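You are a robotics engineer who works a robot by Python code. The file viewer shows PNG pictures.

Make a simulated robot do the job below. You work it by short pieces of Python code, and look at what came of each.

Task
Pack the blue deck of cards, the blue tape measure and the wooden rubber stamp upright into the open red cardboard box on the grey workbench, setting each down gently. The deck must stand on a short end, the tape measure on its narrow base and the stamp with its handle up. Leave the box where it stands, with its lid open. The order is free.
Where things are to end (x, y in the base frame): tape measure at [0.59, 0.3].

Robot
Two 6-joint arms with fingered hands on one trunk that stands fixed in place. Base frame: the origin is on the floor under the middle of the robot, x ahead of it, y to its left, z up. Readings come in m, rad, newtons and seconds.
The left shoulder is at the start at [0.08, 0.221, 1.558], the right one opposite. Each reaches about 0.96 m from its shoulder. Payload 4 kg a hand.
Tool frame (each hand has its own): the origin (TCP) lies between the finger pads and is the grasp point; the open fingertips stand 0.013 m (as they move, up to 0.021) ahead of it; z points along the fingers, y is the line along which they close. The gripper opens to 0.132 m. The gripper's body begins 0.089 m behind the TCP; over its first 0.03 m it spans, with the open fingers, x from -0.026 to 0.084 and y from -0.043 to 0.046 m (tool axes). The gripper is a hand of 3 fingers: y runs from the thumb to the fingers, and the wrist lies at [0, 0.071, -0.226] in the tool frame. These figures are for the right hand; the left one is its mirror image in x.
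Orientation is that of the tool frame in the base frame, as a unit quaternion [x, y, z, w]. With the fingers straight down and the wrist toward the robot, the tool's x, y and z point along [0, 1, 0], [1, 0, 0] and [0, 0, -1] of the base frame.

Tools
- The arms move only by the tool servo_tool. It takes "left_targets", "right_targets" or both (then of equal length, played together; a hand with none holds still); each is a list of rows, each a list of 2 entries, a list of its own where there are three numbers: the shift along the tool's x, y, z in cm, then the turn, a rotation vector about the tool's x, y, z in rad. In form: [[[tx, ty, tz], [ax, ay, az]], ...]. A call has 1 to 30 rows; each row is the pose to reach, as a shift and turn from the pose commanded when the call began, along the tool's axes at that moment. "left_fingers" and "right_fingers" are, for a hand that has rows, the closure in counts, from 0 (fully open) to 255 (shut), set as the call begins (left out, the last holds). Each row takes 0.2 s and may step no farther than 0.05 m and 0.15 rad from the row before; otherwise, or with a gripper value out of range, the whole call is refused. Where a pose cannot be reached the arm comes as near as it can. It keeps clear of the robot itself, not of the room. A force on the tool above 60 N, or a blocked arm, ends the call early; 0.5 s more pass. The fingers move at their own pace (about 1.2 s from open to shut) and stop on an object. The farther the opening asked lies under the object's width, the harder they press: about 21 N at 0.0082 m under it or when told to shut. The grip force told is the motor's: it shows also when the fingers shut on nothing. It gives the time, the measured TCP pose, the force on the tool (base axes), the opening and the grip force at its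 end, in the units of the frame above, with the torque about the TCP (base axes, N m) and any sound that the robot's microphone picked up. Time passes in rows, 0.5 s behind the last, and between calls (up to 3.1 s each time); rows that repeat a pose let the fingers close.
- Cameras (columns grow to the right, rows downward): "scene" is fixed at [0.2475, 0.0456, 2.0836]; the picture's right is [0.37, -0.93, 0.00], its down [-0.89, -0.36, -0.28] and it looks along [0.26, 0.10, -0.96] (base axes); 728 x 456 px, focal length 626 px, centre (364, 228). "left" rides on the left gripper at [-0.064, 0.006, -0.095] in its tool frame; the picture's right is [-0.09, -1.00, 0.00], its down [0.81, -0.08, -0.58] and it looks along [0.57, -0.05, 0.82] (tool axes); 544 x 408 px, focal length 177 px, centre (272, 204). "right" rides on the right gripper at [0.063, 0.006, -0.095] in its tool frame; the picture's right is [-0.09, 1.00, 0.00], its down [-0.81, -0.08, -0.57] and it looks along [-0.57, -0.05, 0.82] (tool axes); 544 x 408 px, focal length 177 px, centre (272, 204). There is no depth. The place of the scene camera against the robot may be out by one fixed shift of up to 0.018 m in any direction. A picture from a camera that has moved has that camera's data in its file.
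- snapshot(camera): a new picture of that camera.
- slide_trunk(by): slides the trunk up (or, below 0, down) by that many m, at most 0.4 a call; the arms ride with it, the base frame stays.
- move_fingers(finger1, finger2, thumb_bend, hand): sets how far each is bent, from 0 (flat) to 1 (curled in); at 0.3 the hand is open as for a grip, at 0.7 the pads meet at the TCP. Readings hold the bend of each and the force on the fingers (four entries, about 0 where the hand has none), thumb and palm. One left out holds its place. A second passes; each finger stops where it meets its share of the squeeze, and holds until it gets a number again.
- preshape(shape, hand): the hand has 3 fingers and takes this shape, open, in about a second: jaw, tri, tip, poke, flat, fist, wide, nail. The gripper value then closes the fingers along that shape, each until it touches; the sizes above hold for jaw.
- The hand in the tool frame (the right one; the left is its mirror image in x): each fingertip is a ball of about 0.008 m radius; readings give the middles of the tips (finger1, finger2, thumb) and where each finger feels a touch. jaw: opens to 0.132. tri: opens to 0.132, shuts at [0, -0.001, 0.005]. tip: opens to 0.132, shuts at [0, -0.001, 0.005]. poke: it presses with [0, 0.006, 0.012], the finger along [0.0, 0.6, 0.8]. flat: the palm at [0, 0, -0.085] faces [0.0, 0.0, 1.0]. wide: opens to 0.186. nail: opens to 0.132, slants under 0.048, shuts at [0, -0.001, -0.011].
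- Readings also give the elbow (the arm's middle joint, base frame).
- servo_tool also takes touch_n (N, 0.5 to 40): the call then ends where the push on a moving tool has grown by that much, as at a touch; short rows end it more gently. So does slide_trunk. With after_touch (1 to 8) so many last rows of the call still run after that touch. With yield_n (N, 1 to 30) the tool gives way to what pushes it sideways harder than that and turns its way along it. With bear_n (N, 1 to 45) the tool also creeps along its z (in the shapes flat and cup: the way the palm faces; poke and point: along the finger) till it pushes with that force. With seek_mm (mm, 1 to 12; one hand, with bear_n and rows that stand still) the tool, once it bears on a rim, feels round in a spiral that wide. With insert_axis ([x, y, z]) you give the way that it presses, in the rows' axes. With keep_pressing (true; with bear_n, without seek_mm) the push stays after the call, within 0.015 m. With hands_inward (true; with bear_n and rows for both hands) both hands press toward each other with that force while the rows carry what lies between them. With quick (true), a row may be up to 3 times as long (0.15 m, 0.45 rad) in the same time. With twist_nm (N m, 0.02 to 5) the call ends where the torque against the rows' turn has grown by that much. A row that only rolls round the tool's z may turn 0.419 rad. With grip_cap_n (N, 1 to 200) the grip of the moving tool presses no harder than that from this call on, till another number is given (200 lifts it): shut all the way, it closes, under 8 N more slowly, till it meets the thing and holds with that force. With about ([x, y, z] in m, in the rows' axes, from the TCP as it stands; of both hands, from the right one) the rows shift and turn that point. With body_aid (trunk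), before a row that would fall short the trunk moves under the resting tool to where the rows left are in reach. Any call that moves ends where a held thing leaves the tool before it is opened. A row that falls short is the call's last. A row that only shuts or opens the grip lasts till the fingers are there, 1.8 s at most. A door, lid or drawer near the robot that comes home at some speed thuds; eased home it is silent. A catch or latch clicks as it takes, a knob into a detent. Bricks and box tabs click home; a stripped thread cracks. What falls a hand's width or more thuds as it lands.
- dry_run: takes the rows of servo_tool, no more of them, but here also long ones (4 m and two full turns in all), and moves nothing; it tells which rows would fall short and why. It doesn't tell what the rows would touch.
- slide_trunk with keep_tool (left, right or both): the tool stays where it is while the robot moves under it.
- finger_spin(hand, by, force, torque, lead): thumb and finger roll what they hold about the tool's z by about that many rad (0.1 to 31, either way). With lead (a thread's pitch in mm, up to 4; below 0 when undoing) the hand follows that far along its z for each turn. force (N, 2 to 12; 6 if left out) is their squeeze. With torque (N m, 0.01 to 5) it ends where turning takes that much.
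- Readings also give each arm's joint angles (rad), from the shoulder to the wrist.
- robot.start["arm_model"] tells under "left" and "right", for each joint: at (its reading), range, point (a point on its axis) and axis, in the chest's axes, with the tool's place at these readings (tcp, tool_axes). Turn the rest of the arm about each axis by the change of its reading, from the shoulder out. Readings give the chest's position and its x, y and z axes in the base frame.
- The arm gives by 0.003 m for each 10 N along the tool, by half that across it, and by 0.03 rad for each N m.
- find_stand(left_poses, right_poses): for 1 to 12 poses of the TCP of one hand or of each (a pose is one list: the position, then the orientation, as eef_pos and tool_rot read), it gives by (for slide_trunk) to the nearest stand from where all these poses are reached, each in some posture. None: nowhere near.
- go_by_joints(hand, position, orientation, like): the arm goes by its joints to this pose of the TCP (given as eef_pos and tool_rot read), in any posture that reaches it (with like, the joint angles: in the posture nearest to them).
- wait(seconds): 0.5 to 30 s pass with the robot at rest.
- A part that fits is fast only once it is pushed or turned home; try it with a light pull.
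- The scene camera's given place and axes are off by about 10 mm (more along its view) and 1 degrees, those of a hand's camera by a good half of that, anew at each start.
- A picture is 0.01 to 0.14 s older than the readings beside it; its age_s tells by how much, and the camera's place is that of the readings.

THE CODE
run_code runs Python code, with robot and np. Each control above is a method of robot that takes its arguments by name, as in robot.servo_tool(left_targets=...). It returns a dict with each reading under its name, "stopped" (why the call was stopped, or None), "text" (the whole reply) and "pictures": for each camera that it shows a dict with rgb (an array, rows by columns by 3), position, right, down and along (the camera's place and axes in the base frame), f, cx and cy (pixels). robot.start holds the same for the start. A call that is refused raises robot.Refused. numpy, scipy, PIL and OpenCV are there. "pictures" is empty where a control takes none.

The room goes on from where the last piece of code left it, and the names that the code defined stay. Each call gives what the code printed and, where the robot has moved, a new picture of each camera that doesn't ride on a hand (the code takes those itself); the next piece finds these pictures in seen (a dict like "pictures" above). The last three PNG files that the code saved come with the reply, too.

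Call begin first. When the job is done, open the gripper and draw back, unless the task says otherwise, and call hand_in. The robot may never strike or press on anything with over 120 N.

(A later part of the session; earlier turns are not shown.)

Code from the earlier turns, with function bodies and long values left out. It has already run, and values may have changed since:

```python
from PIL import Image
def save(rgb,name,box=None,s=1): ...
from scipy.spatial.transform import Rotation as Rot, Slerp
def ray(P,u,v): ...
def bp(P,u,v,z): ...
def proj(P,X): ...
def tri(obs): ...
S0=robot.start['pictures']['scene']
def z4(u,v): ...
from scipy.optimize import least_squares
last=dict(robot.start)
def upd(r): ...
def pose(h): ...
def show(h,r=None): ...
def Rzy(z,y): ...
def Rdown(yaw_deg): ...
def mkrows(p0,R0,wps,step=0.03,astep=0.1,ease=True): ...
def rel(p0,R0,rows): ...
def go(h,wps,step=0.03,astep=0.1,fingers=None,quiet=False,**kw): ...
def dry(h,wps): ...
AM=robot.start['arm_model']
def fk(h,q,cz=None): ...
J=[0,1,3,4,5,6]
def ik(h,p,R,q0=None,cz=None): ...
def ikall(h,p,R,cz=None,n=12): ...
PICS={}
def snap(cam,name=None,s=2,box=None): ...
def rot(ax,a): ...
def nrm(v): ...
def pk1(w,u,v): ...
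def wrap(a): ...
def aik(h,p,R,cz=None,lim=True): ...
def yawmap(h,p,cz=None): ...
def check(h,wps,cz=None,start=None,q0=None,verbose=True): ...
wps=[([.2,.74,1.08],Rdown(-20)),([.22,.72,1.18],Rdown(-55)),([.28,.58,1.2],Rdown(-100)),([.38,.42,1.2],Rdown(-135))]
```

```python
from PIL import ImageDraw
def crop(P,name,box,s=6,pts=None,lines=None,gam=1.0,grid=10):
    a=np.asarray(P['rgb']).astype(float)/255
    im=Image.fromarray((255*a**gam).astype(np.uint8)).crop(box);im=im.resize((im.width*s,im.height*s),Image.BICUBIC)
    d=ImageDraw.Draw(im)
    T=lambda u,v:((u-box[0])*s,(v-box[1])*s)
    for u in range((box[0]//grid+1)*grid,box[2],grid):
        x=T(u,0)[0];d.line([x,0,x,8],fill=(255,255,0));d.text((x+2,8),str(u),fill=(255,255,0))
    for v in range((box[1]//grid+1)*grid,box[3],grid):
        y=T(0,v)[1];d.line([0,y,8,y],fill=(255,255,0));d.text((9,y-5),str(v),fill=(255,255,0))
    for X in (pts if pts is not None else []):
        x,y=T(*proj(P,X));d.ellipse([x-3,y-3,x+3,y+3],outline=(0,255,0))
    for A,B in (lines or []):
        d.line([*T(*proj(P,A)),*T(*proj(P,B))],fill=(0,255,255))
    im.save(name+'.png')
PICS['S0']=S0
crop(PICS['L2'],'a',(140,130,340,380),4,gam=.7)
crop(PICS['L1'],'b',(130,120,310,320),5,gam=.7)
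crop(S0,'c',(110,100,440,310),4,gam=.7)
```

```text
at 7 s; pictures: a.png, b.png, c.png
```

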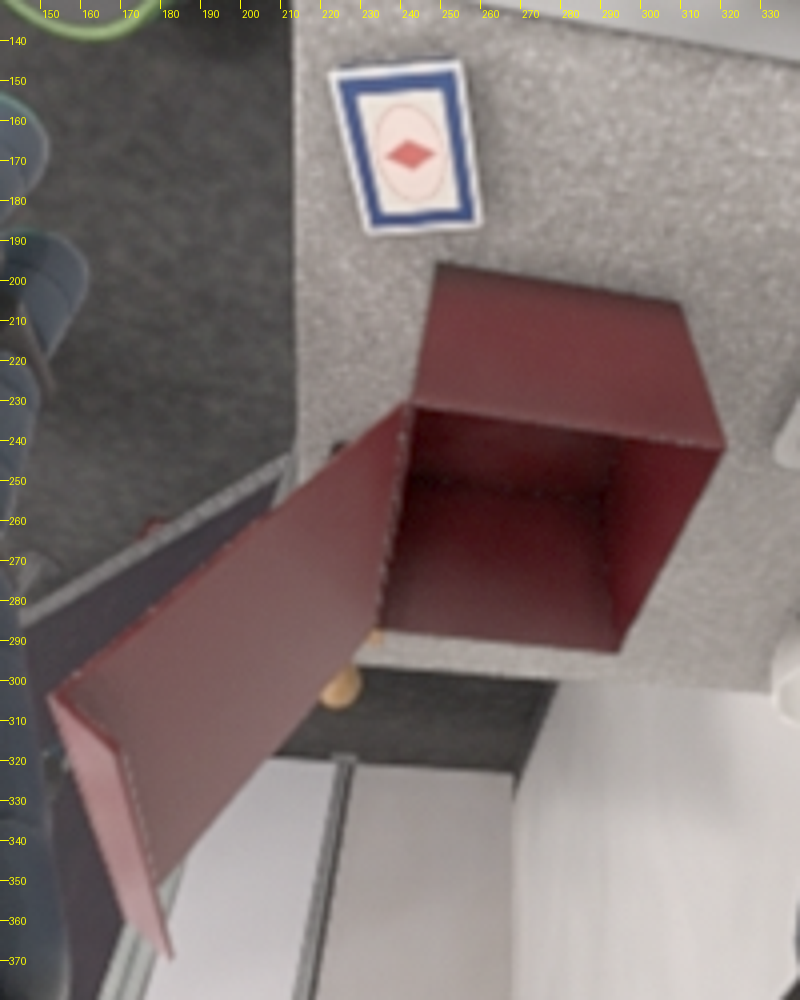

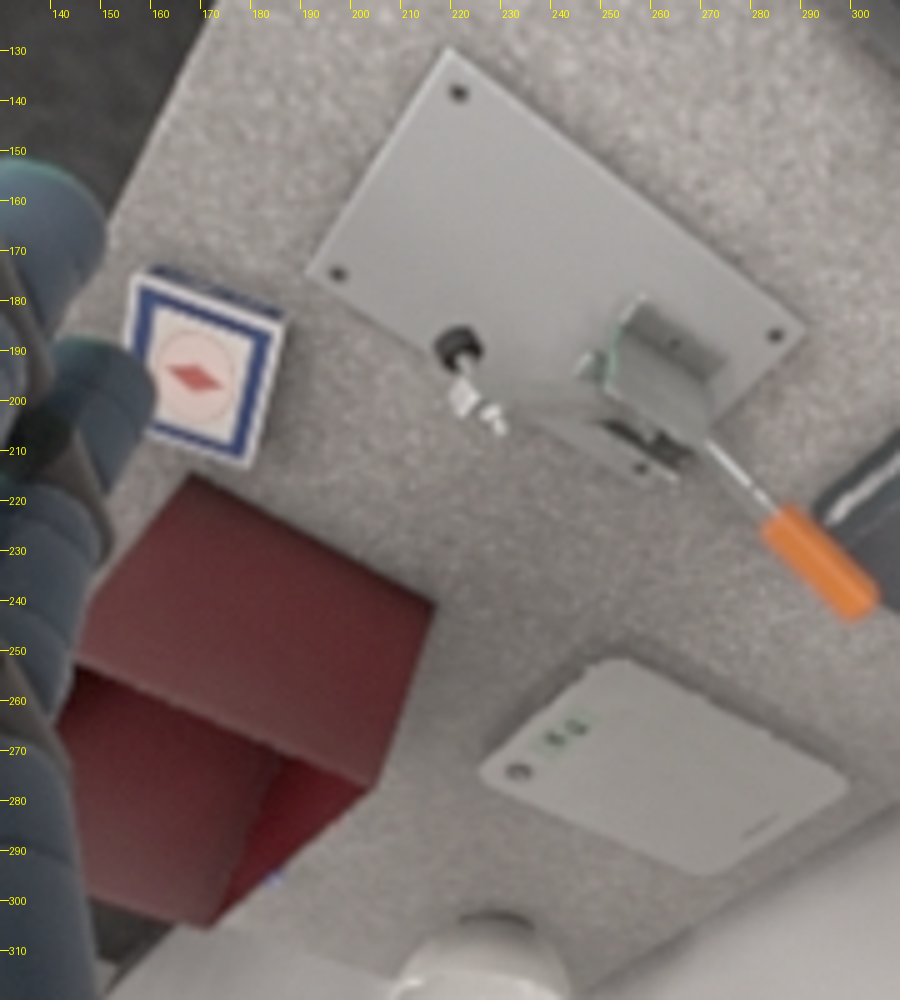

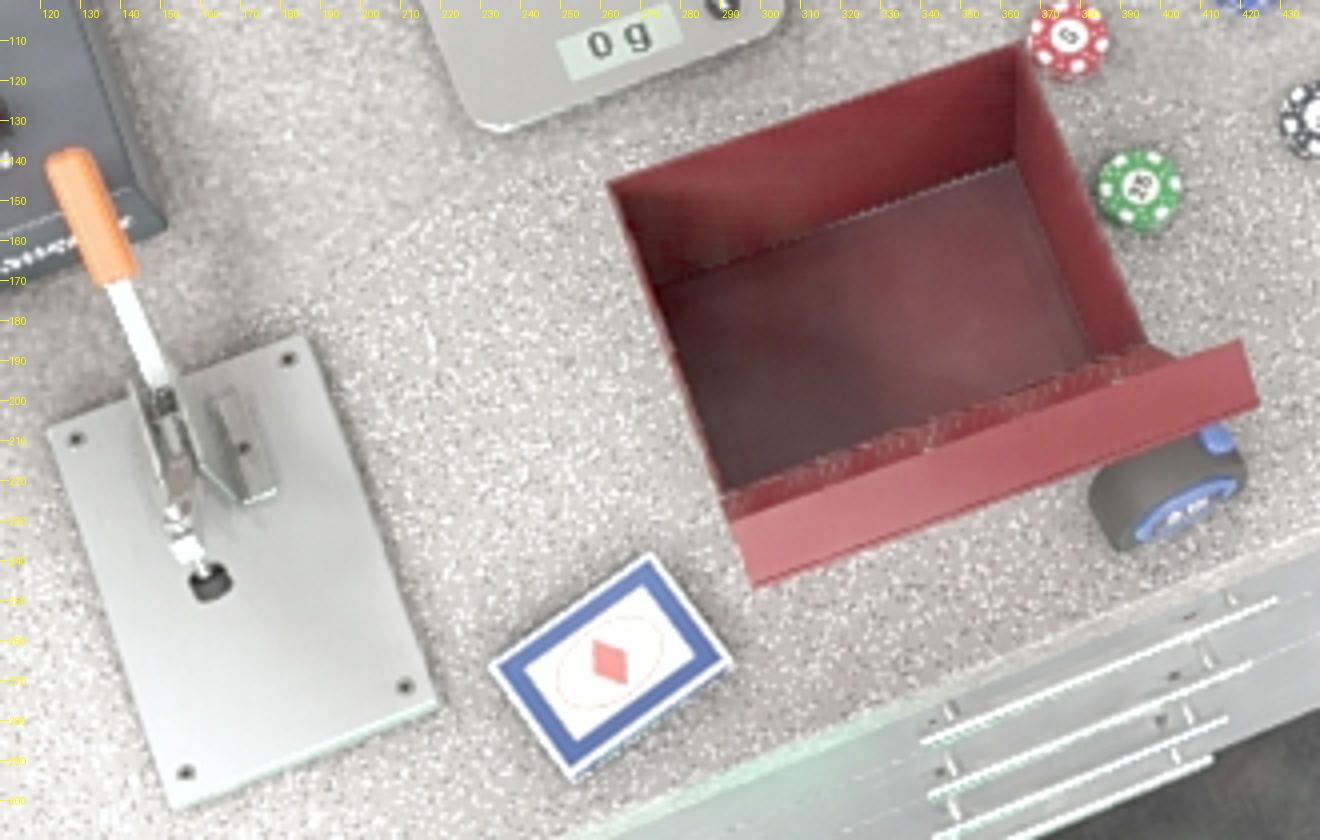

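```python
OBS={}
def addobs(pic,org,s,**kw):
    for k,(u,v) in kw.items(): OBS.setdefault(k,{})[pic]=(org[0]+u/s,org[1]+v/s)
addobs('S0',(110,100),4,dA=(490,668),dB=(652,553),dC=(733,662),dD=(573,778),dia=(610,662),s1=(76,439),s2=(288,358),s3=(405,686),s4=(186,772),rimFL=(608,184),rimFR=(1020,43),rimNL=(722,498),rimNR=(1148,343),foldL=(753,587),foldR=(1259,405),tipL=(730,523),tipR=(1241,339),lever=(70,158))
addobs('L2',(140,130),4,dD=(329,71),dA=(462,60),dB=(483,226),dC=(367,235),dia=(410,154),rimNL=(411,402),rimFL=(725,448),rimFR=(620,653),rimNR=(377,628),baseNL=(437,262),baseFL=(681,302),foldL=(50,698),tipL=(117,750),tipR=(174,960))
addobs('L2',(0,0),2,s4=(542,103),s1=(751,151),s3=(522,249),s2=(698,282),lever=(893,260))
addobs('L1',(130,120),5,s4=(459,93),s3=(338,274),s1=(776,335),s2=(641,468),dD=(133,273),dA=(285,322),dB=(250,467),dia=(194,378),baseNL=(191,473),baseFL=(436,604),rimFL=(376,790),rimFR=(210,928),lever=(860,602))
CAL={'S':np.zeros(6),'L':np.zeros(6),'R':np.zeros(6)}
def cor(P,c):
    if isinstance(c,str):c=CAL[c]
    M=np.column_stack([P['right'],P['down'],P['along']]);M2=M@Rot.from_rotvec(c[3:]).as_matrix()
    Q=dict(P);Q['position']=np.array(P['position'])+M@c[:3];Q['right'],Q['down'],Q['along']=M2.T;return Q
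def C(n): return cor(PICS[n],n[0])
PT={}
def ba(verbose=True):
    names=[k for k in OBS if len(OBS[k])>1]
    X0=[tri([(C(p),*uv) for p,uv in OBS[k].items()])[0] for k in names]
    sig={'S':[.012,.012,.015,.015,.015,.015],'L':[.004]*3+[.009]*3,'R':[.004]*3+[.009]*3}
    def f(x):
        cal={k:x[6*i:6*i+6] for i,k in enumerate('SLR')};res=[cal[k]/sig[k] for k in 'SLR']
        Pc={p:cor(PICS[p],cal[p[0]]) for p in {p for k in names for p in OBS[k]}}
        for i,k in enumerate(names):
            for p,uv in OBS[k].items(): res.append((proj(Pc[p],x[18+3*i:21+3*i])-uv)/.6)
        return np.concatenate(res)
    s=least_squares(f,np.r_[CAL['S'],CAL['L'],CAL['R'],np.ravel(X0)],loss='soft_l1',x_scale=.01)
    for i,k in enumerate('SLR'):CAL[k]=s.x[6*i:6*i+6];print(k,CAL[k])
    for i,k in enumerate(names):
        PT[k]=s.x[18+3*i:21+3*i]
        if verbose:print(k,PT[k],{p:round(float(np.linalg.norm(proj(C(p),PT[k])-uv)),1) for p,uv in OBS[k].items()})
ba()
```

```text
S [-0.0088  0.0077  0.0202  0.0115  0.005  -0.0202]
L [0.0028 0.0038 0.0007 0.0029 0.0011 0.0024]
R [-0. -0. -0.  0.  0. -0.]
dA [0.4013 0.3707 0.9305] {'S0': 0.1, 'L2': 0.3, 'L1': 0.3}
dB [0.4801 0.3247 0.9347] {'S0': 0.3, 'L2': 0.4, 'L1': 0.0}
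dC [0.4471 0.2678 0.9352] {'S0': 0.3, 'L2': 0.3}
dD [0.3691 0.3128 0.9326] {'S0': 0.2, 'L2': 0.7, 'L1': 0.3}
dia [0.4241 0.3196 0.9363] {'S0': 0.2, 'L2': 0.2, 'L1': 0.2}
s1 [0.425  0.5999 0.9307] {'S0': 0.4, 'L2': 0.6, 'L1': 0.6}
s2 [0.5    0.5266 0.9311] {'S0': 0.3, 'L2': 0.5, 'L1': 0.2}
s3 [0.3781 0.4028 0.9306] {'S0': 0.1, 'L2': 0.3, 'L1': 0.2}
s4 [0.3039 0.4768 0.9297] {'S0': 0.2, 'L2': 0.2, 'L1': 0.4}
rimFL [0.6027 0.3887 1.0432] {'S0': 0.0, 'L2': 0.3, 'L1': 0.4}
rimFR [0.7391 0.2483 1.0405] {'S0': 0.1, 'L2': 0.2, 'L1': 0.5}
rimNL [0.491  0.2818 1.0421] {'S0': 0.2, 'L2': 0.2}
rimNR [0.6272 0.1409 1.0411] {'S0': 0.2, 'L2': 0.3}
foldL [0.4292 0.2252 1.1837] {'S0': 0.5, 'L2': 0.3}
tipL [0.4461 0.2408 1.195 ] {'S0': 0.0, 'L2': 0.0}
tipR [0.5842 0.0968 1.1961] {'S0': 0.2, 'L2': 0.2}
lever [0.5294 0.6332 1.0089] {'S0': 1.1, 'L2': 1.0, 'L1': 1.0}
baseNL [0.4895 0.2836 0.9237] {'L2': 0.0, 'L1': 0.0}
baseFL [0.5988 0.3901 0.9243] {'L2': 0.1, 'L1': 0.2}
at 7 s; pictures: none, as the robot has not moved
```

```python
U=nrm(np.r_[(PT['rimFR']-PT['rimFL']+PT['rimNR']-PT['rimNL'])[:2],0]);Z=np.array([0,0,1.]);V=np.cross(Z,U);O=np.r_[PT['rimNL'][:2],0]
def B(u,v,z): return O+u*U+v*V+z*Z
def iB(X): d=np.array(X)-O;return np.array([d@U,d@V,d[2]])
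for k in PT:print(k,iB(PT[k]))
print('target',iB([.59,.3,.92]),np.degrees(np.arctan2(U[1],U[0])))
for n,(u,v,z) in dict(stamp=(495,185,.94),knob=(501,173,.99),tape=(402,222,.96),corner=(540,191,.92),edge=(257,309,.92),chipg=(395,147,.923),chipk=(440,129,.923)).items():
    X=bp(C('S0'),u,v,z);print(n,X,iB(X))
wps=[([.62,-.22,.94],Rdown(-30)),([.64,-.22,.98],Rdown(-70)),([.66,-.2,1.08],Rdown(-100)),([.68,-.1,1.12],Rdown(-132))]
check('right',wps);dry('right',wps)
```

```text
dA [-0.1263 -0.0026  0.9305]
dB [-0.0384  0.0221  0.9347]
dC [-0.0205 -0.0412  0.9352]
dD [-0.1071 -0.066   0.9326]
dia [-0.0737 -0.0217  0.9363]
s1 [-0.2744  0.1739  0.9307]
s2 [-0.1695  0.1769  0.9311]
s3 [-0.1654  0.0032  0.9306]
s4 [-0.2703  0.0013  0.9297]
rimFL [0.001  0.1546 1.0432]
rimFR [0.1967 0.1549 1.0405]
rimNL [0.     0.     1.0421]
rimNR [ 0.196  -0.0003  1.0411]
foldL [-0.0023 -0.0838  1.1837]
tipL [-0.0018 -0.0608  1.195 ]
tipR [ 0.1977 -0.0618  1.1961]
lever [-0.2256  0.2721  1.0089]
baseNL [-0.0023  0.0002  0.9237]
baseFL [-0.0028  0.1528  0.9243]
target [0.0558 0.0838 0.92  ] -45.9031525906655
stamp [ 0.7406 -0.0228  0.94  ] [ 0.3924 -0.0327  0.94  ]
knob [ 0.7451 -0.0218  0.99  ] [ 0.3948 -0.0287  0.99  ]
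tape [0.5953 0.1128 0.96  ] [ 0.194  -0.0427  0.96  ]
corner [ 0.7721 -0.1091  0.92  ] [ 0.4763 -0.0701  0.92  ]
edge [0.3492 0.2974 0.92  ] [-0.1099 -0.091   0.92  ]
chipg [0.7464 0.1854 0.923 ] [0.247  0.1164 0.923 ]
chipk [0.8181 0.1172 0.923 ] [0.3458 0.1204 0.923 ]
  [ 0.62 -0.22  0.94] margin 0.03 jump 0.08 q [ 0.06  0.82  0.    0.37  0.3  -1.82  0.45] elbow [ 0.38 -0.24  1.33] wrist [ 0.68 -0.26  1.17]
  [ 0.64 -0.22  0.98] margin 0.15 jump 0.08 q [ 0.11  0.63  0.    0.85  0.63 -1.78  1.15] elbow [ 0.33 -0.25  1.28] wrist [ 0.66 -0.29  1.21]
  [ 0.66 -0.2   1.08] margin 0.23 jump 0.08 q [ 0.08  0.55  0.    1.27  0.7  -1.7   1.8 ] elbow [ 0.31 -0.24  1.26] wrist [ 0.65 -0.27  1.31]
  [ 0.68 -0.1   1.12] margin 0.34 jump 0.08 q [-0.13  0.54  0.    1.41  0.44 -1.4   2.48] elbow [ 0.3  -0.19  1.26] wrist [ 0.63 -0.15  1.35]
every row is in reach
right fingertips at the last pose, as now bent (base frame): [[0.637, -0.164, 1.116], [0.619, -0.148, 1.116], [0.728, -0.045, 1.118]]
at 7 s; pictures: scene
```

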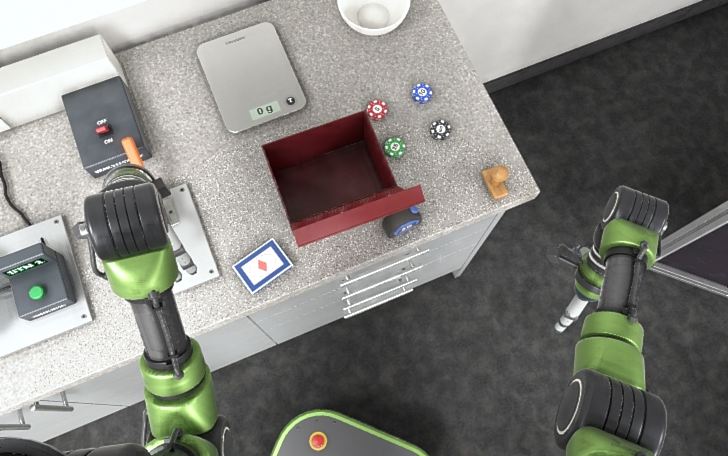

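```python
go('right',wps,step=0.035,astep=0.11)
snap('right','R1')
w=[(B(.36,-.04,1.06),Rdown(-136))]
check('right',w)
go('right',w)
snap('right','R2');
```

```text
t=12.5 right stop=None p=[ 0.6767 -0.1004  1.1214] z=[ 0.0052  0.0023 -1.    ] y=[-0.6656 -0.7463 -0.0052] F=[0.4, -0.7, 0.4] T=[0.01, 0.0, 0.01] w=0.1319 gf=0.1 ff=[0.0, 0.0, 0.0, 0.1, 0.0, 0.0] q=[-0.119, 0.52, 0.0, 1.442, 0.447, -1.408, 2.473]
   > right joints allow a turn about the tool's z of: [0.524, -1.222]
  [ 0.7128 -0.0046  1.06  ] margin 0.42 jump 0.09 q [-0.28  0.66  0.    1.02  0.35 -1.07  2.58] elbow [ 0.33 -0.15  1.29] wrist [ 0.66 -0.05  1.29]
t=13.9 right stop=None p=[ 0.7137 -0.005   1.0574] z=[-0.0097 -0.0024 -1.    ] y=[-0.7212 -0.6927  0.0087] F=[0.3, 0.3, 0.5] T=[-0.02, -0.03, -0.01] w=0.1319 gf=0.1 ff=[0.1, 0.1, 0.0, 0.1, 0.0, 0.0] q=[-0.278, 0.665, 0.0, 1.018, 0.349, -1.075, 2.585]
   > right joints allow a turn about the tool's z of: [0.349, -1.047]
at 14 s; pictures: scene, R1.png, R2.png
```

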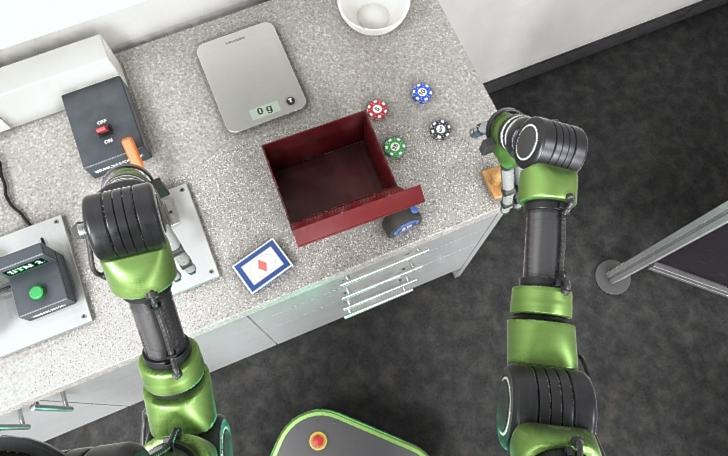

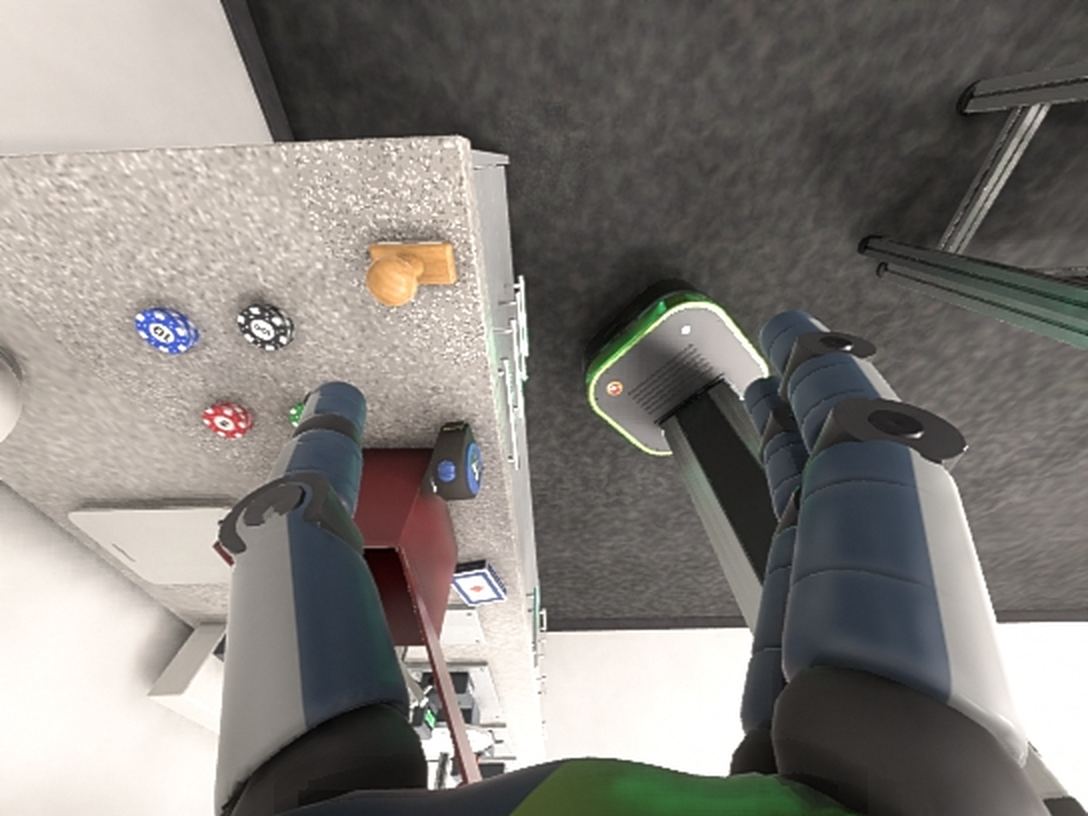

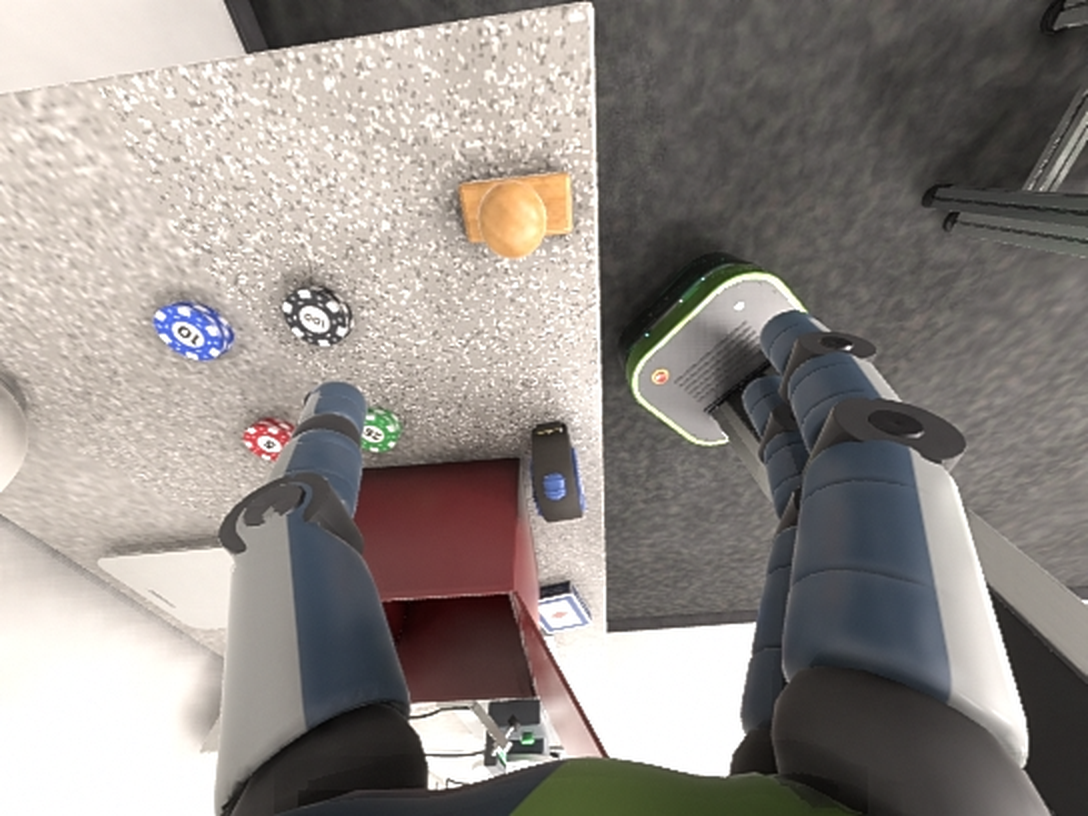

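```python
crop(PICS['R1'],'a',(60,60,270,330),4,gam=.8)
crop(PICS['R2'],'b',(70,70,310,360),4,gam=.8)
crop(S0,'c',(360,75,550,250),6,gam=.8)
```

```text
at 14 s; pictures: a.png, b.png, c.png
```

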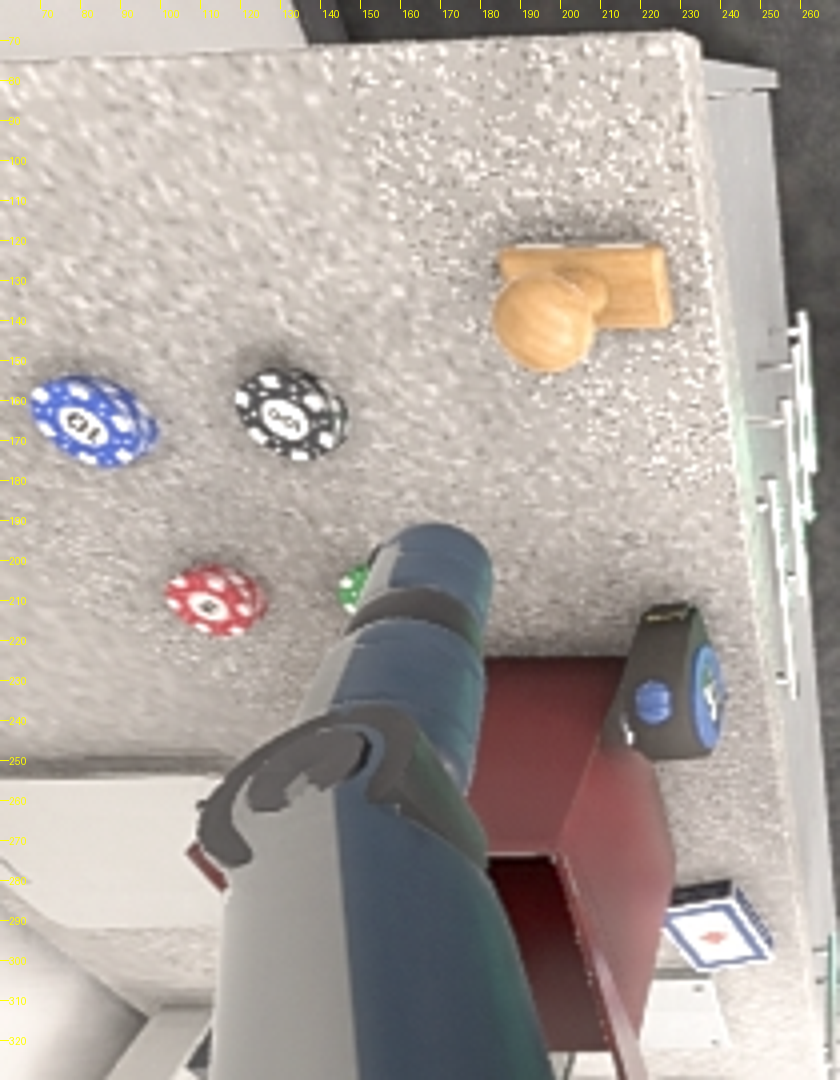

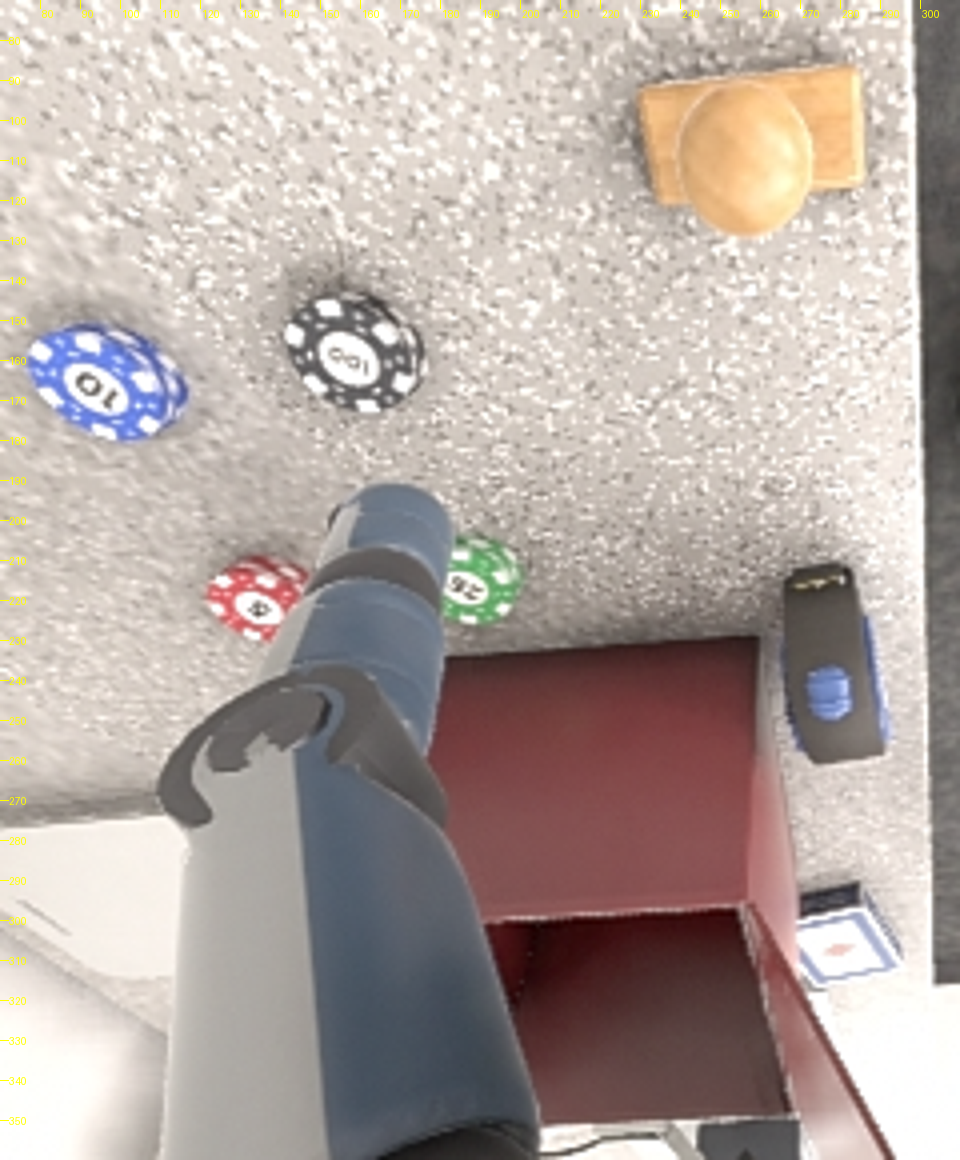

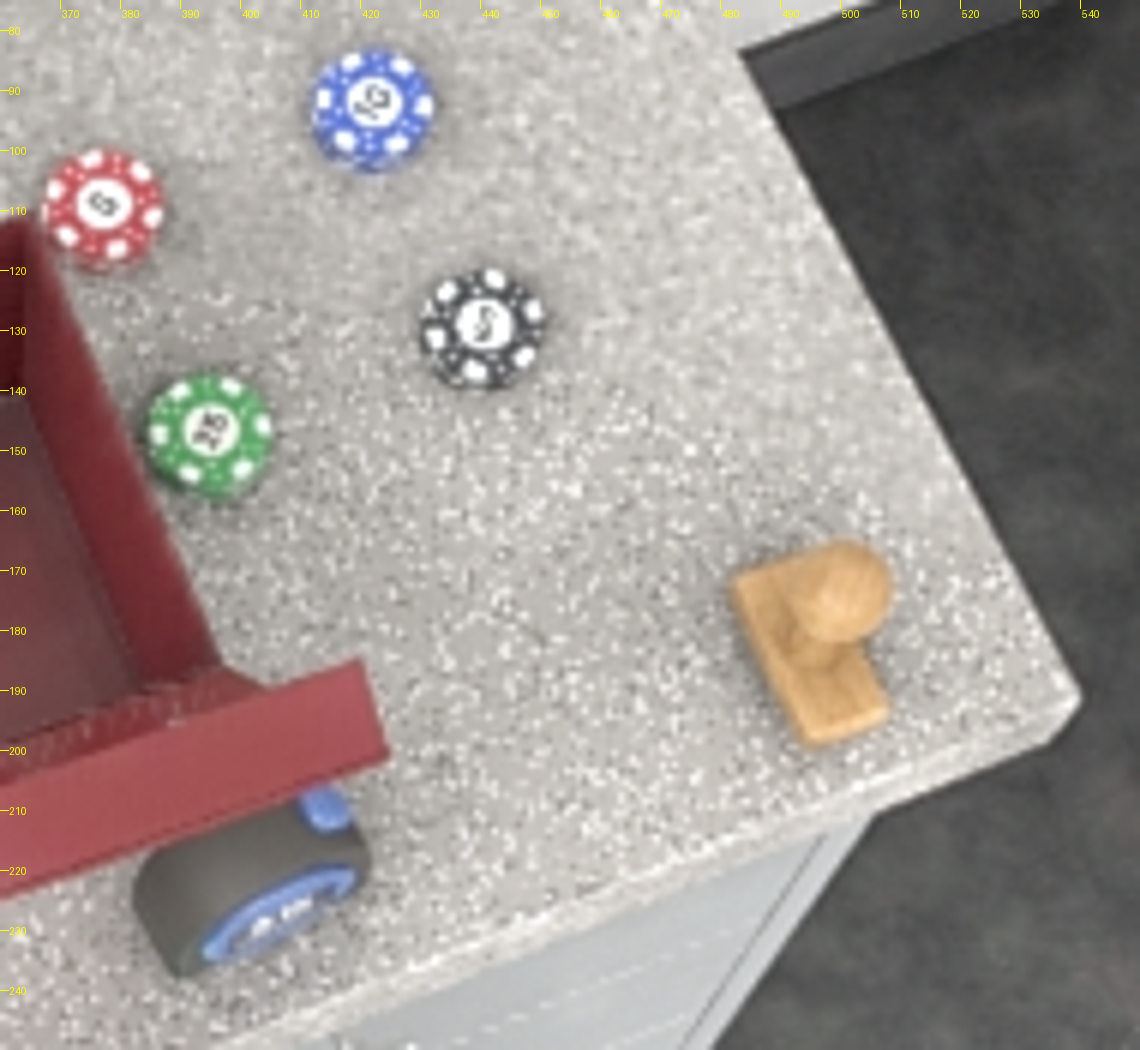

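```python
addobs('R1',(60,60),4,cb=(85,427),ck=(284,417),cr=(206,607),knob=(545,321),stNR=(665,246),stNL=(675,326),stFR=(499,249),lock=(653,703),hook=(667,616),rimNR=(558,855),dia=(714,937),dD=(775,965),dA=(705,971),dC=(731,897))
addobs('R2',(70,70),4,cb=(96,392),ck=(349,359),cr=(257,607),cg=(466,587),knob=(745,159),stNR=(860,66),stNL=(865,186),stFR=(637,89),stFL=(658,205),lock=(828,693),hook=(820,581),rimNR=(745,905),rimNL=(793,1118),baseNR=(757,637),dia=(838,948))
addobs('S0',(360,75),6,cb=(374,102),ck=(484,324),cr=(104,203),cg=(211,430),knob=(842,591),stFL=(731,577),stNL=(806,742),stNR=(889,710),lock=(325,805))
ba()
for k in ['cb','ck','cr','cg','knob','stNR','stNL','stFR','stFL','lock','hook','rimNL','rimNR','rimFL','rimFR','dA','dB','dC','dD','baseNL']:print(k,iB(PT[k]))
print(iB(bp(C('R2'),*OBS['baseNR']['R2'],.92)))
```

```text
S [-0.006   0.0127  0.0085  0.0152  0.0094 -0.0112]
L [ 0.003   0.0049  0.004   0.001  -0.0006  0.0111]
R [-0.0021 -0.004  -0.0063  0.0038  0.008  -0.0027]
dA [0.4046 0.3681 0.9249] {'S0': 0.1, 'L2': 0.6, 'L1': 0.3, 'R1': 1.5}
dB [0.4847 0.3208 0.928 ] {'S0': 0.3, 'L2': 0.4, 'L1': 0.1}
dC [0.4514 0.2634 0.9264] {'S0': 0.5, 'L2': 0.4, 'R1': 0.4}
dD [0.3713 0.3107 0.9282] {'S0': 1.0, 'L2': 0.7, 'L1': 0.2, 'R1': 0.7}
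dia [0.4286 0.3156 0.9268] {'S0': 0.6, 'L2': 0.2, 'L1': 0.7, 'R1': 0.0, 'R2': 0.6}
s1 [0.4309 0.5999 0.9255] {'S0': 0.4, 'L2': 0.7, 'L1': 0.4}
s2 [0.5065 0.5252 0.9252] {'S0': 0.4, 'L2': 0.4, 'L1': 0.1}
s3 [0.3819 0.4009 0.9243] {'S0': 0.0, 'L2': 0.2, 'L1': 0.2}
s4 [0.3073 0.4764 0.9239] {'S0': 0.3, 'L2': 0.1, 'L1': 0.3}
rimFL [0.6093 0.3845 1.0385] {'S0': 0.1, 'L2': 0.3, 'L1': 0.2}
rimFR [0.747  0.2408 1.0354] {'S0': 0.2, 'L2': 0.2, 'L1': 0.7}
rimNL [0.4954 0.2774 1.0366] {'S0': 0.5, 'L2': 0.2, 'R2': 0.5}
rimNR [0.6311 0.1324 1.0359] {'S0': 0.7, 'L2': 0.2, 'R1': 0.5, 'R2': 0.3}
foldL [0.4312 0.2204 1.1802] {'S0': 0.4, 'L2': 0.3}
tipL [0.4483 0.2361 1.1918] {'S0': 0.1, 'L2': 0.0}
tipR [0.5874 0.0884 1.193 ] {'S0': 0.2, 'L2': 0.2}
lever [0.5373 0.6334 1.0038] {'S0': 1.1, 'L2': 0.9, 'L1': 1.4}
baseNL [0.4939 0.2791 0.9167] {'L2': 0.0, 'L1': 0.0}
baseFL [0.6051 0.3862 0.9184] {'L2': 0.2, 'L1': 0.3}
cb [0.8867 0.169  0.9251] {'R1': 0.4, 'R2': 0.3, 'S0': 0.0}
ck [0.8245 0.1055 0.9227] {'R1': 0.4, 'R2': 0.2, 'S0': 0.3}
cr [0.817  0.2405 0.9235] {'R1': 0.4, 'R2': 0.2, 'S0': 0.4}
knob [ 0.7564 -0.0337  0.97  ] {'R1': 0.2, 'R2': 0.1, 'S0': 0.3}
stNR [ 0.7438 -0.0657  0.9202] {'R1': 0.8, 'R2': 0.2, 'S0': 0.8}
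stNL [ 0.723  -0.044   0.9213] {'R1': 0.6, 'R2': 0.2, 'S0': 0.5}
stFR [ 0.7889 -0.0224  0.9221] {'R1': 0.1, 'R2': 0.1}
lock [0.6263 0.092  0.9709] {'R1': 0.2, 'R2': 0.1, 'S0': 0.1}
hook [0.6383 0.0803 0.9239] {'R1': 0.1, 'R2': 0.1}
cg [0.7524 0.1761 0.9222] {'R2': 0.0, 'S0': 0.0}
stFL [ 0.7683 -0.0014  0.9245] {'R2': 0.1, 'S0': 0.2}
cb [0.3564 0.2057 0.9251]
ck [0.3587 0.1168 0.9227]
cr [0.2565 0.2055 0.9235]
cg [0.2578 0.1142 0.9222]
knob [ 0.4113 -0.0289  0.97  ]
stNR [ 0.4255 -0.0602  0.9202]
stNL [ 0.3954 -0.0601  0.9213]
stFR [0.4258 0.0023 0.9221]
stFL [0.3964 0.0021 0.9245]
lock [ 0.2305 -0.0349  0.9709]
hook [ 0.2472 -0.0344  0.9239]
rimNL [0.0063 0.0001 1.0366]
rimNR [ 0.2048 -0.0033  1.0359]
rimFL [0.0086 0.1564 1.0385]
rimFR [0.2076 0.1553 1.0354]
dA [-0.1221 -0.002   0.9249]
dB [-0.0324  0.0227  0.928 ]
dC [-0.0144 -0.0412  0.9264]
dD [-0.1041 -0.0658  0.9282]
baseNL [0.004  0.0002 0.9167]
[ 0.2148 -0.0034  0.92  ]
at 14 s; pictures: none, as the robot has not moved
```

```python
def hold(h,n=3,fingers=None,**kw):
    a={h+'_targets':[[[0,0,0],[0,0,0]]]*n}
    if fingers is not None:a[h+'_fingers']=fingers
    return upd(robot.servo_tool(**a,**kw))
ims=[];FT={}
for c in(60,110,150,190,225):
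    r=hold('right',3,c);FT[c]=(r['right_gripper_width'],r['right_fingertips']);print(c,FT[c],r['right_bend'])
    P=snap('right');PICS[f'Rf{c}']=P;ims.append(P['rgb'])
save(np.hstack([ims[1][120:,70:500],ims[2][120:,70:500]]),'a.png',s=2)
save(np.hstack([ims[3][120:,70:500],ims[4][120:,70:500]]),'b.png',s=2)
print(r['text'])
```

```text
60 (0.1004, [[0.012, 0.0584, 0.005], [-0.0118, 0.0574, 0.0063], [0.0004, -0.0591, 0.0034]]) [0.4, 0.4, 0.4]
110 (0.0741, [[0.0126, 0.0452, 0.0045], [-0.0119, 0.0458, 0.005], [-0.0008, -0.0456, 0.0036]]) [0.47, 0.47, 0.48]
150 (0.0542, [[0.0122, 0.0345, 0.0058], [-0.0121, 0.0349, 0.0059], [0.0, -0.0356, 0.0042]]) [0.54, 0.54, 0.54]
190 (0.034, [[0.012, 0.0242, 0.0053], [-0.0119, 0.024, 0.0051], [-0.0004, -0.0247, 0.0039]]) [0.6, 0.6, 0.6]
225 (0.0159, [[0.0122, 0.0167, 0.0055], [-0.0117, 0.0155, 0.0053], [0.0001, -0.0169, 0.0042]]) [0.65, 0.65, 0.65]
time: 21.6
left_eef_pos: [0.381, 0.4199, 1.1872]
left_tool_rot: [0.94, -0.342, -0.001, 0.0]
left_force: [0.6, 0.0, 0.4]
left_mean force: [0.0, 0.05, -0.3]
left_torque: [-0.01, -0.01, -0.02]
left_gripper_width: 0.1318
left_finger_force: 0.0
left_shape: jaw
left_bend: [0.3, 0.3, 0.3]
left_finger forces: [0.0, 0.0, 0.0, 0.1, 0.0, 0.0]
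left_fingertips: [[-0.0117, 0.074, 0.0049], [0.0123, 0.0741, 0.0051], [0.0004, -0.0743, 0.0044]]
left_joint angles: [0.517, -0.007, 0.0, 2.424, -0.23, -1.742, -2.904]
left_elbow: [0.1085, 0.239, 1.1844]
right_eef_pos: [0.7135, -0.0049, 1.0569]
right_tool_rot: [0.92, -0.392, -0.003, 0.001]
right_force: [0.1, 0.5, 1.1]
right_mean force: [-0.03, 0.0, 0.35]
right_torque: [-0.02, -0.03, 0.0]
right_gripper_width: 0.0159
right_finger_force: 0.0
right_shape: jaw
right_bend: [0.65, 0.65, 0.65]
right_finger forces: [0.0, 0.0, 0.0, 0.1, 0.0, 0.1]
right_fingertips: [[0.0122, 0.0167, 0.0055], [-0.0117, 0.0155, 0.0053], [0.0001, -0.0169, 0.0042]]
right_joint angles: [-0.278, 0.661, 0.0, 1.019, 0.351, -1.072, 2.583]
right_elbow: [0.3309, -0.1503, 1.2845]
right joints allow a turn about the tool's z of: [0.349, -1.047]
trunk travel left (down, up): [-0.811, 0.029]
chest position: [0.0047, 0.0013, 1.5585]
chest axes: [[1.0, 0.0, -0.0025], [0.0, 1.0, -0.0008], [0.0025, 0.0008, 1.0]]
at 22 s; pictures: scene, a.png, b.png
```

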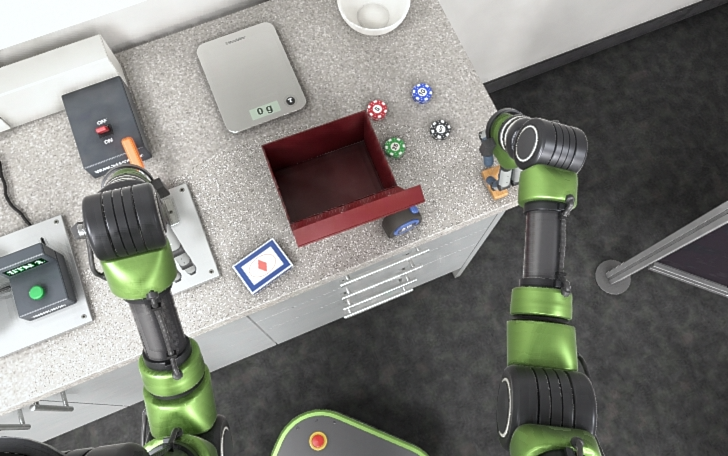

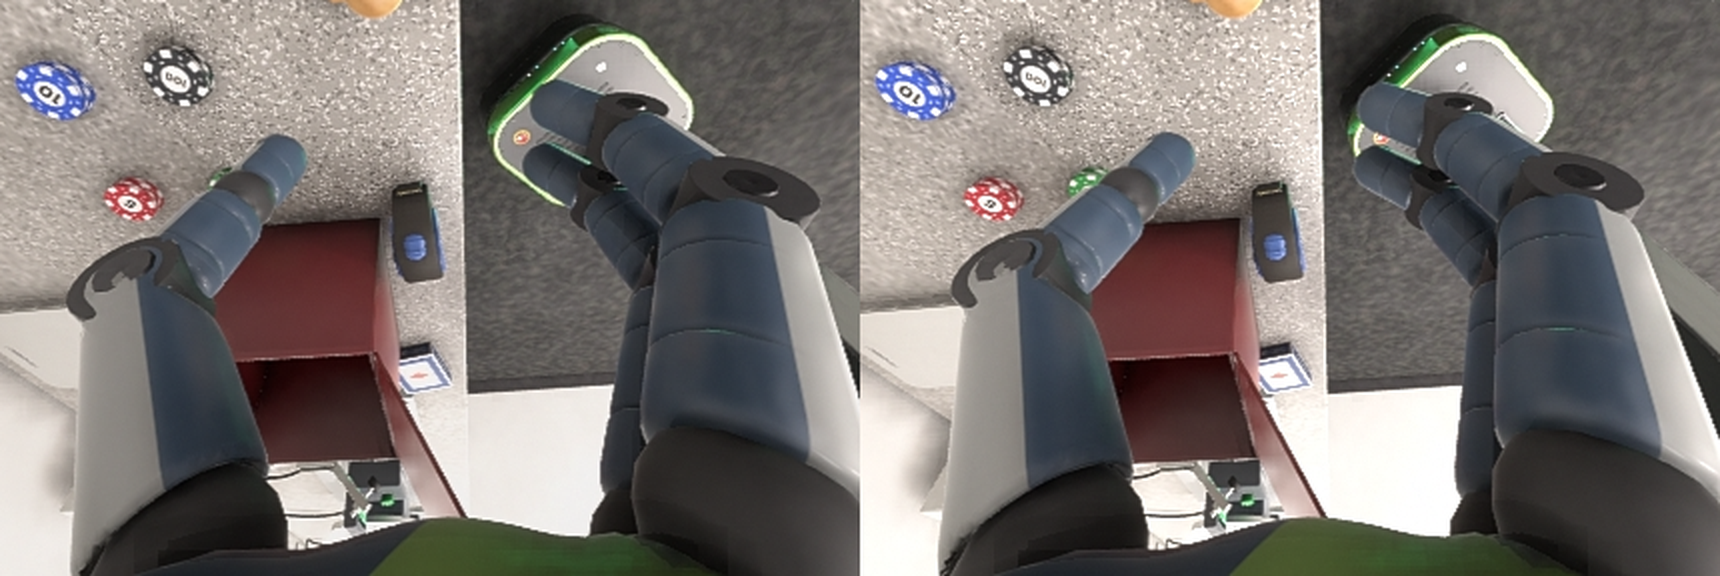

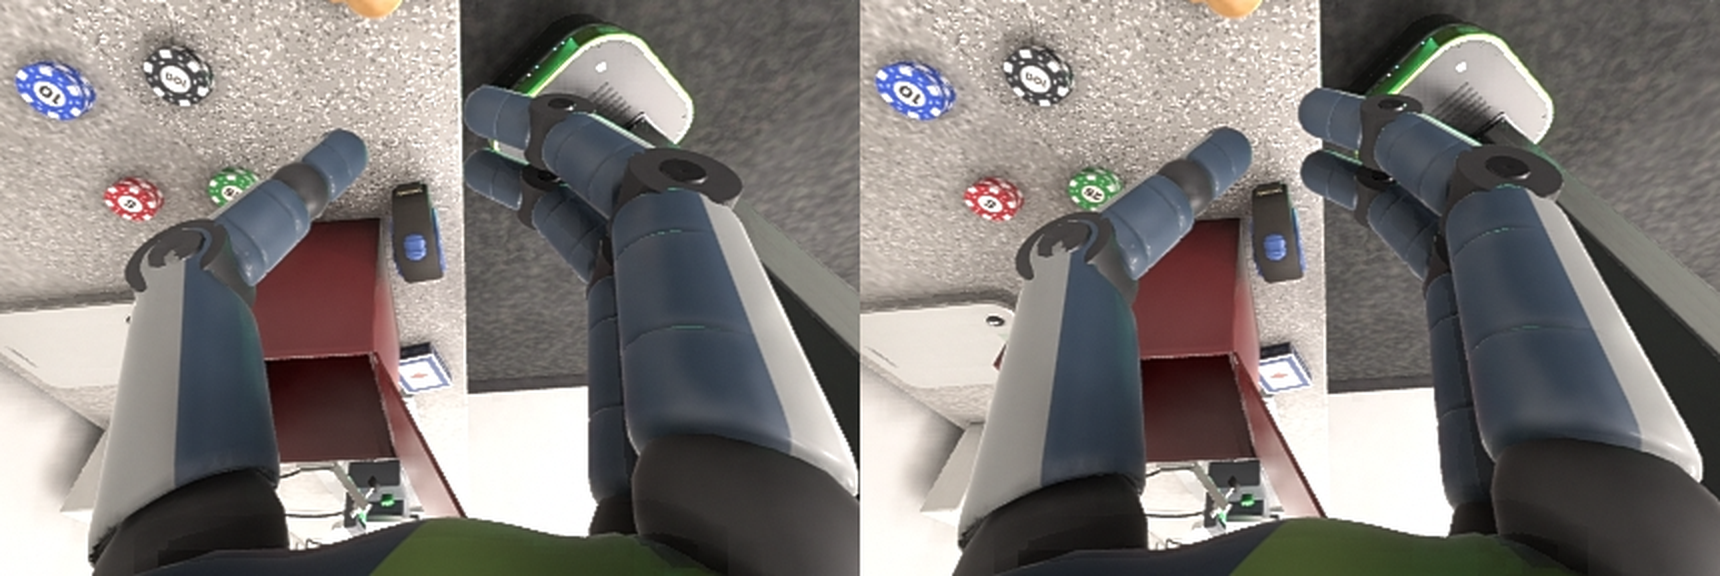

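```python
def toolcam(P,h):
    p,R=pose(h);Q=dict(P);Q['position']=R.T@(P['position']-p)
    for k in('right','down','along'):Q[k]=R.T@P[k]
    return Q
def bpx(Q,u,v,x):
    o,d=ray(Q,u,v);return o+d*(x-o[0])/d[0]
for c,off,pts in[(110,0,dict(pip=(750,182),dip=(632,104),tp=(125,268))),(150,860,dict(pip=(1580,179),dip=(1460,104),tp=(1012,257))),(190,0,dict(pip=(683,173),dip=(563,104),tp=(180,248))),(225,860,dict(pip=(1508,168),dip=(1393,105),tp=(1067,243)))]:
    Q=toolcam(C(f'Rf{c}'),'right')
    print(c,{k:bpx(Q,70+(u-off)/2,120+v/2,x) for (k,(u,v)),x in zip(pts.items(),(.024,.022,.012))})
def circ(c,r,P):
    c=np.array(c);a=nrm(c-P['position']);e1=nrm(np.cross(a,[.3,.2,1]));e2=np.cross(a,e1)
    return [c+r*(np.cos(t)*e1+np.sin(t)*e2) for t in np.linspace(0,6.28,14)]
for n,Pn in(('a',PICS['Rf190']),('b',C('Rf190'))):
    Q=toolcam(Pn,'right');crop(Q,n,(200,140,380,240),6,pts=sum([circ(t,.008,Q) for t in FT[190][1]],[]))
print(toolcam(PICS['Rf190'],'right')['position'],toolcam(C('Rf190'),'right')['position'])
```

```text
110 {'pip': array([ 0.024 ,  0.0681, -0.0452]), 'dip': array([ 0.022 ,  0.0675, -0.0053]), 'tp': array([ 0.012 , -0.0627, -0.0459])}
150 {'pip': array([ 0.024 ,  0.0637, -0.0437]), 'dip': array([ 0.022 ,  0.0592, -0.0037]), 'tp': array([ 0.012 , -0.0581, -0.0431])}
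190 {'pip': array([ 0.024 ,  0.0583, -0.041 ]), 'dip': array([ 0.022 ,  0.0493, -0.0017]), 'tp': array([ 0.012 , -0.0526, -0.0408])}
225 {'pip': array([ 0.024 ,  0.0528, -0.0386]), 'dip': array([ 0.022 ,  0.0407, -0.0008]), 'tp': array([ 0.012 , -0.0465, -0.0397])}
[ 0.0634  0.0067 -0.0962] [ 0.0704  0.0052 -0.099 ]
at 22 s; pictures: a.png, b.png
```

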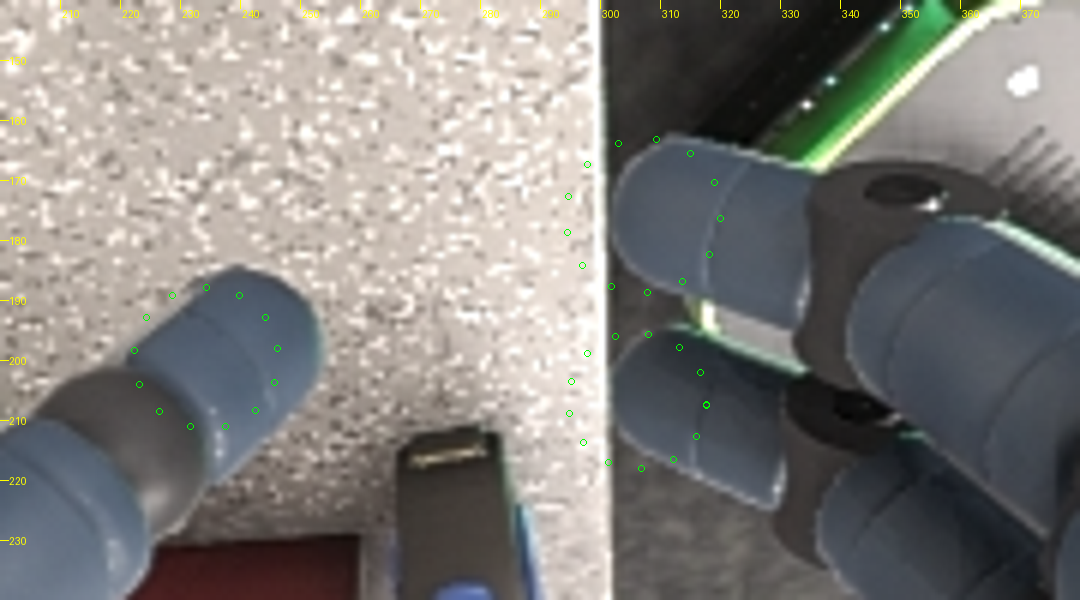

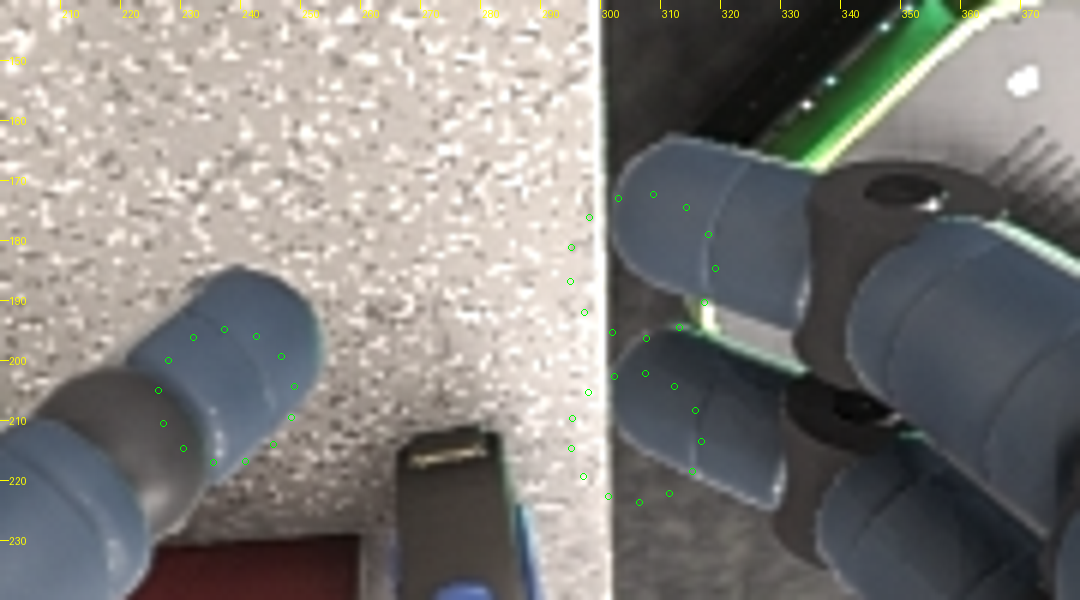

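```python
r=hold('left',3,190);FTL={190:r['left_fingertips']};PICS['Lf190']=snap('left')
r=hold('left',3,0);FTL[0]=r['left_fingertips'];PICS['Lf0']=snap('left')
print(FTL)
crop(PICS['Lf190'],'a',(180,140,360,240),6)
crop(PICS['Lf0'],'b',(100,140,420,240),5)
crop(PICS['R2'],'c',(130,140,450,240),5)
for n,h in(('Lf0','left'),('Lf190','left'),('Rf225','right')):
    print({k:v for k,v in toolcam(PICS[n],h).items() if k!='rgb'})
```

```text
{190: [[-0.0122, 0.0239, 0.0047], [0.011, 0.0249, 0.0058], [0.0005, -0.0256, 0.004]], 0: [[-0.012, 0.0737, 0.0048], [0.0117, 0.0743, 0.0052], [0.0, -0.075, 0.005]]}
{'position': array([-0.0634,  0.0066, -0.095 ]), 'right': array([-0.0946, -0.9956, -0.0027]), 'down': array([ 0.8136, -0.0757, -0.5765]), 'along': array([ 0.5738, -0.0567,  0.8171]), 'f': 176.8, 'cx': 272.0, 'cy': 204.0, 'age_s': 0.026}
{'position': array([-0.0634,  0.0066, -0.095 ]), 'right': array([-0.0947, -0.9955, -0.0027]), 'down': array([ 0.8136, -0.0757, -0.5765]), 'along': array([ 0.5738, -0.0567,  0.8171]), 'f': 176.8, 'cx': 272.0, 'cy': 204.0, 'age_s': 0.024}
{'position': array([ 0.0634,  0.0067, -0.0961]), 'right': array([-0.0928,  0.9957, -0.0011]), 'down': array([-0.8157, -0.0767, -0.5734]), 'along': array([-0.571 , -0.0524,  0.8193]), 'f': 176.8, 'cx': 272.0, 'cy': 204.0, 'age_s': 0.02}
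at 26 s; pictures: scene, a.png, b.png, c.png
```

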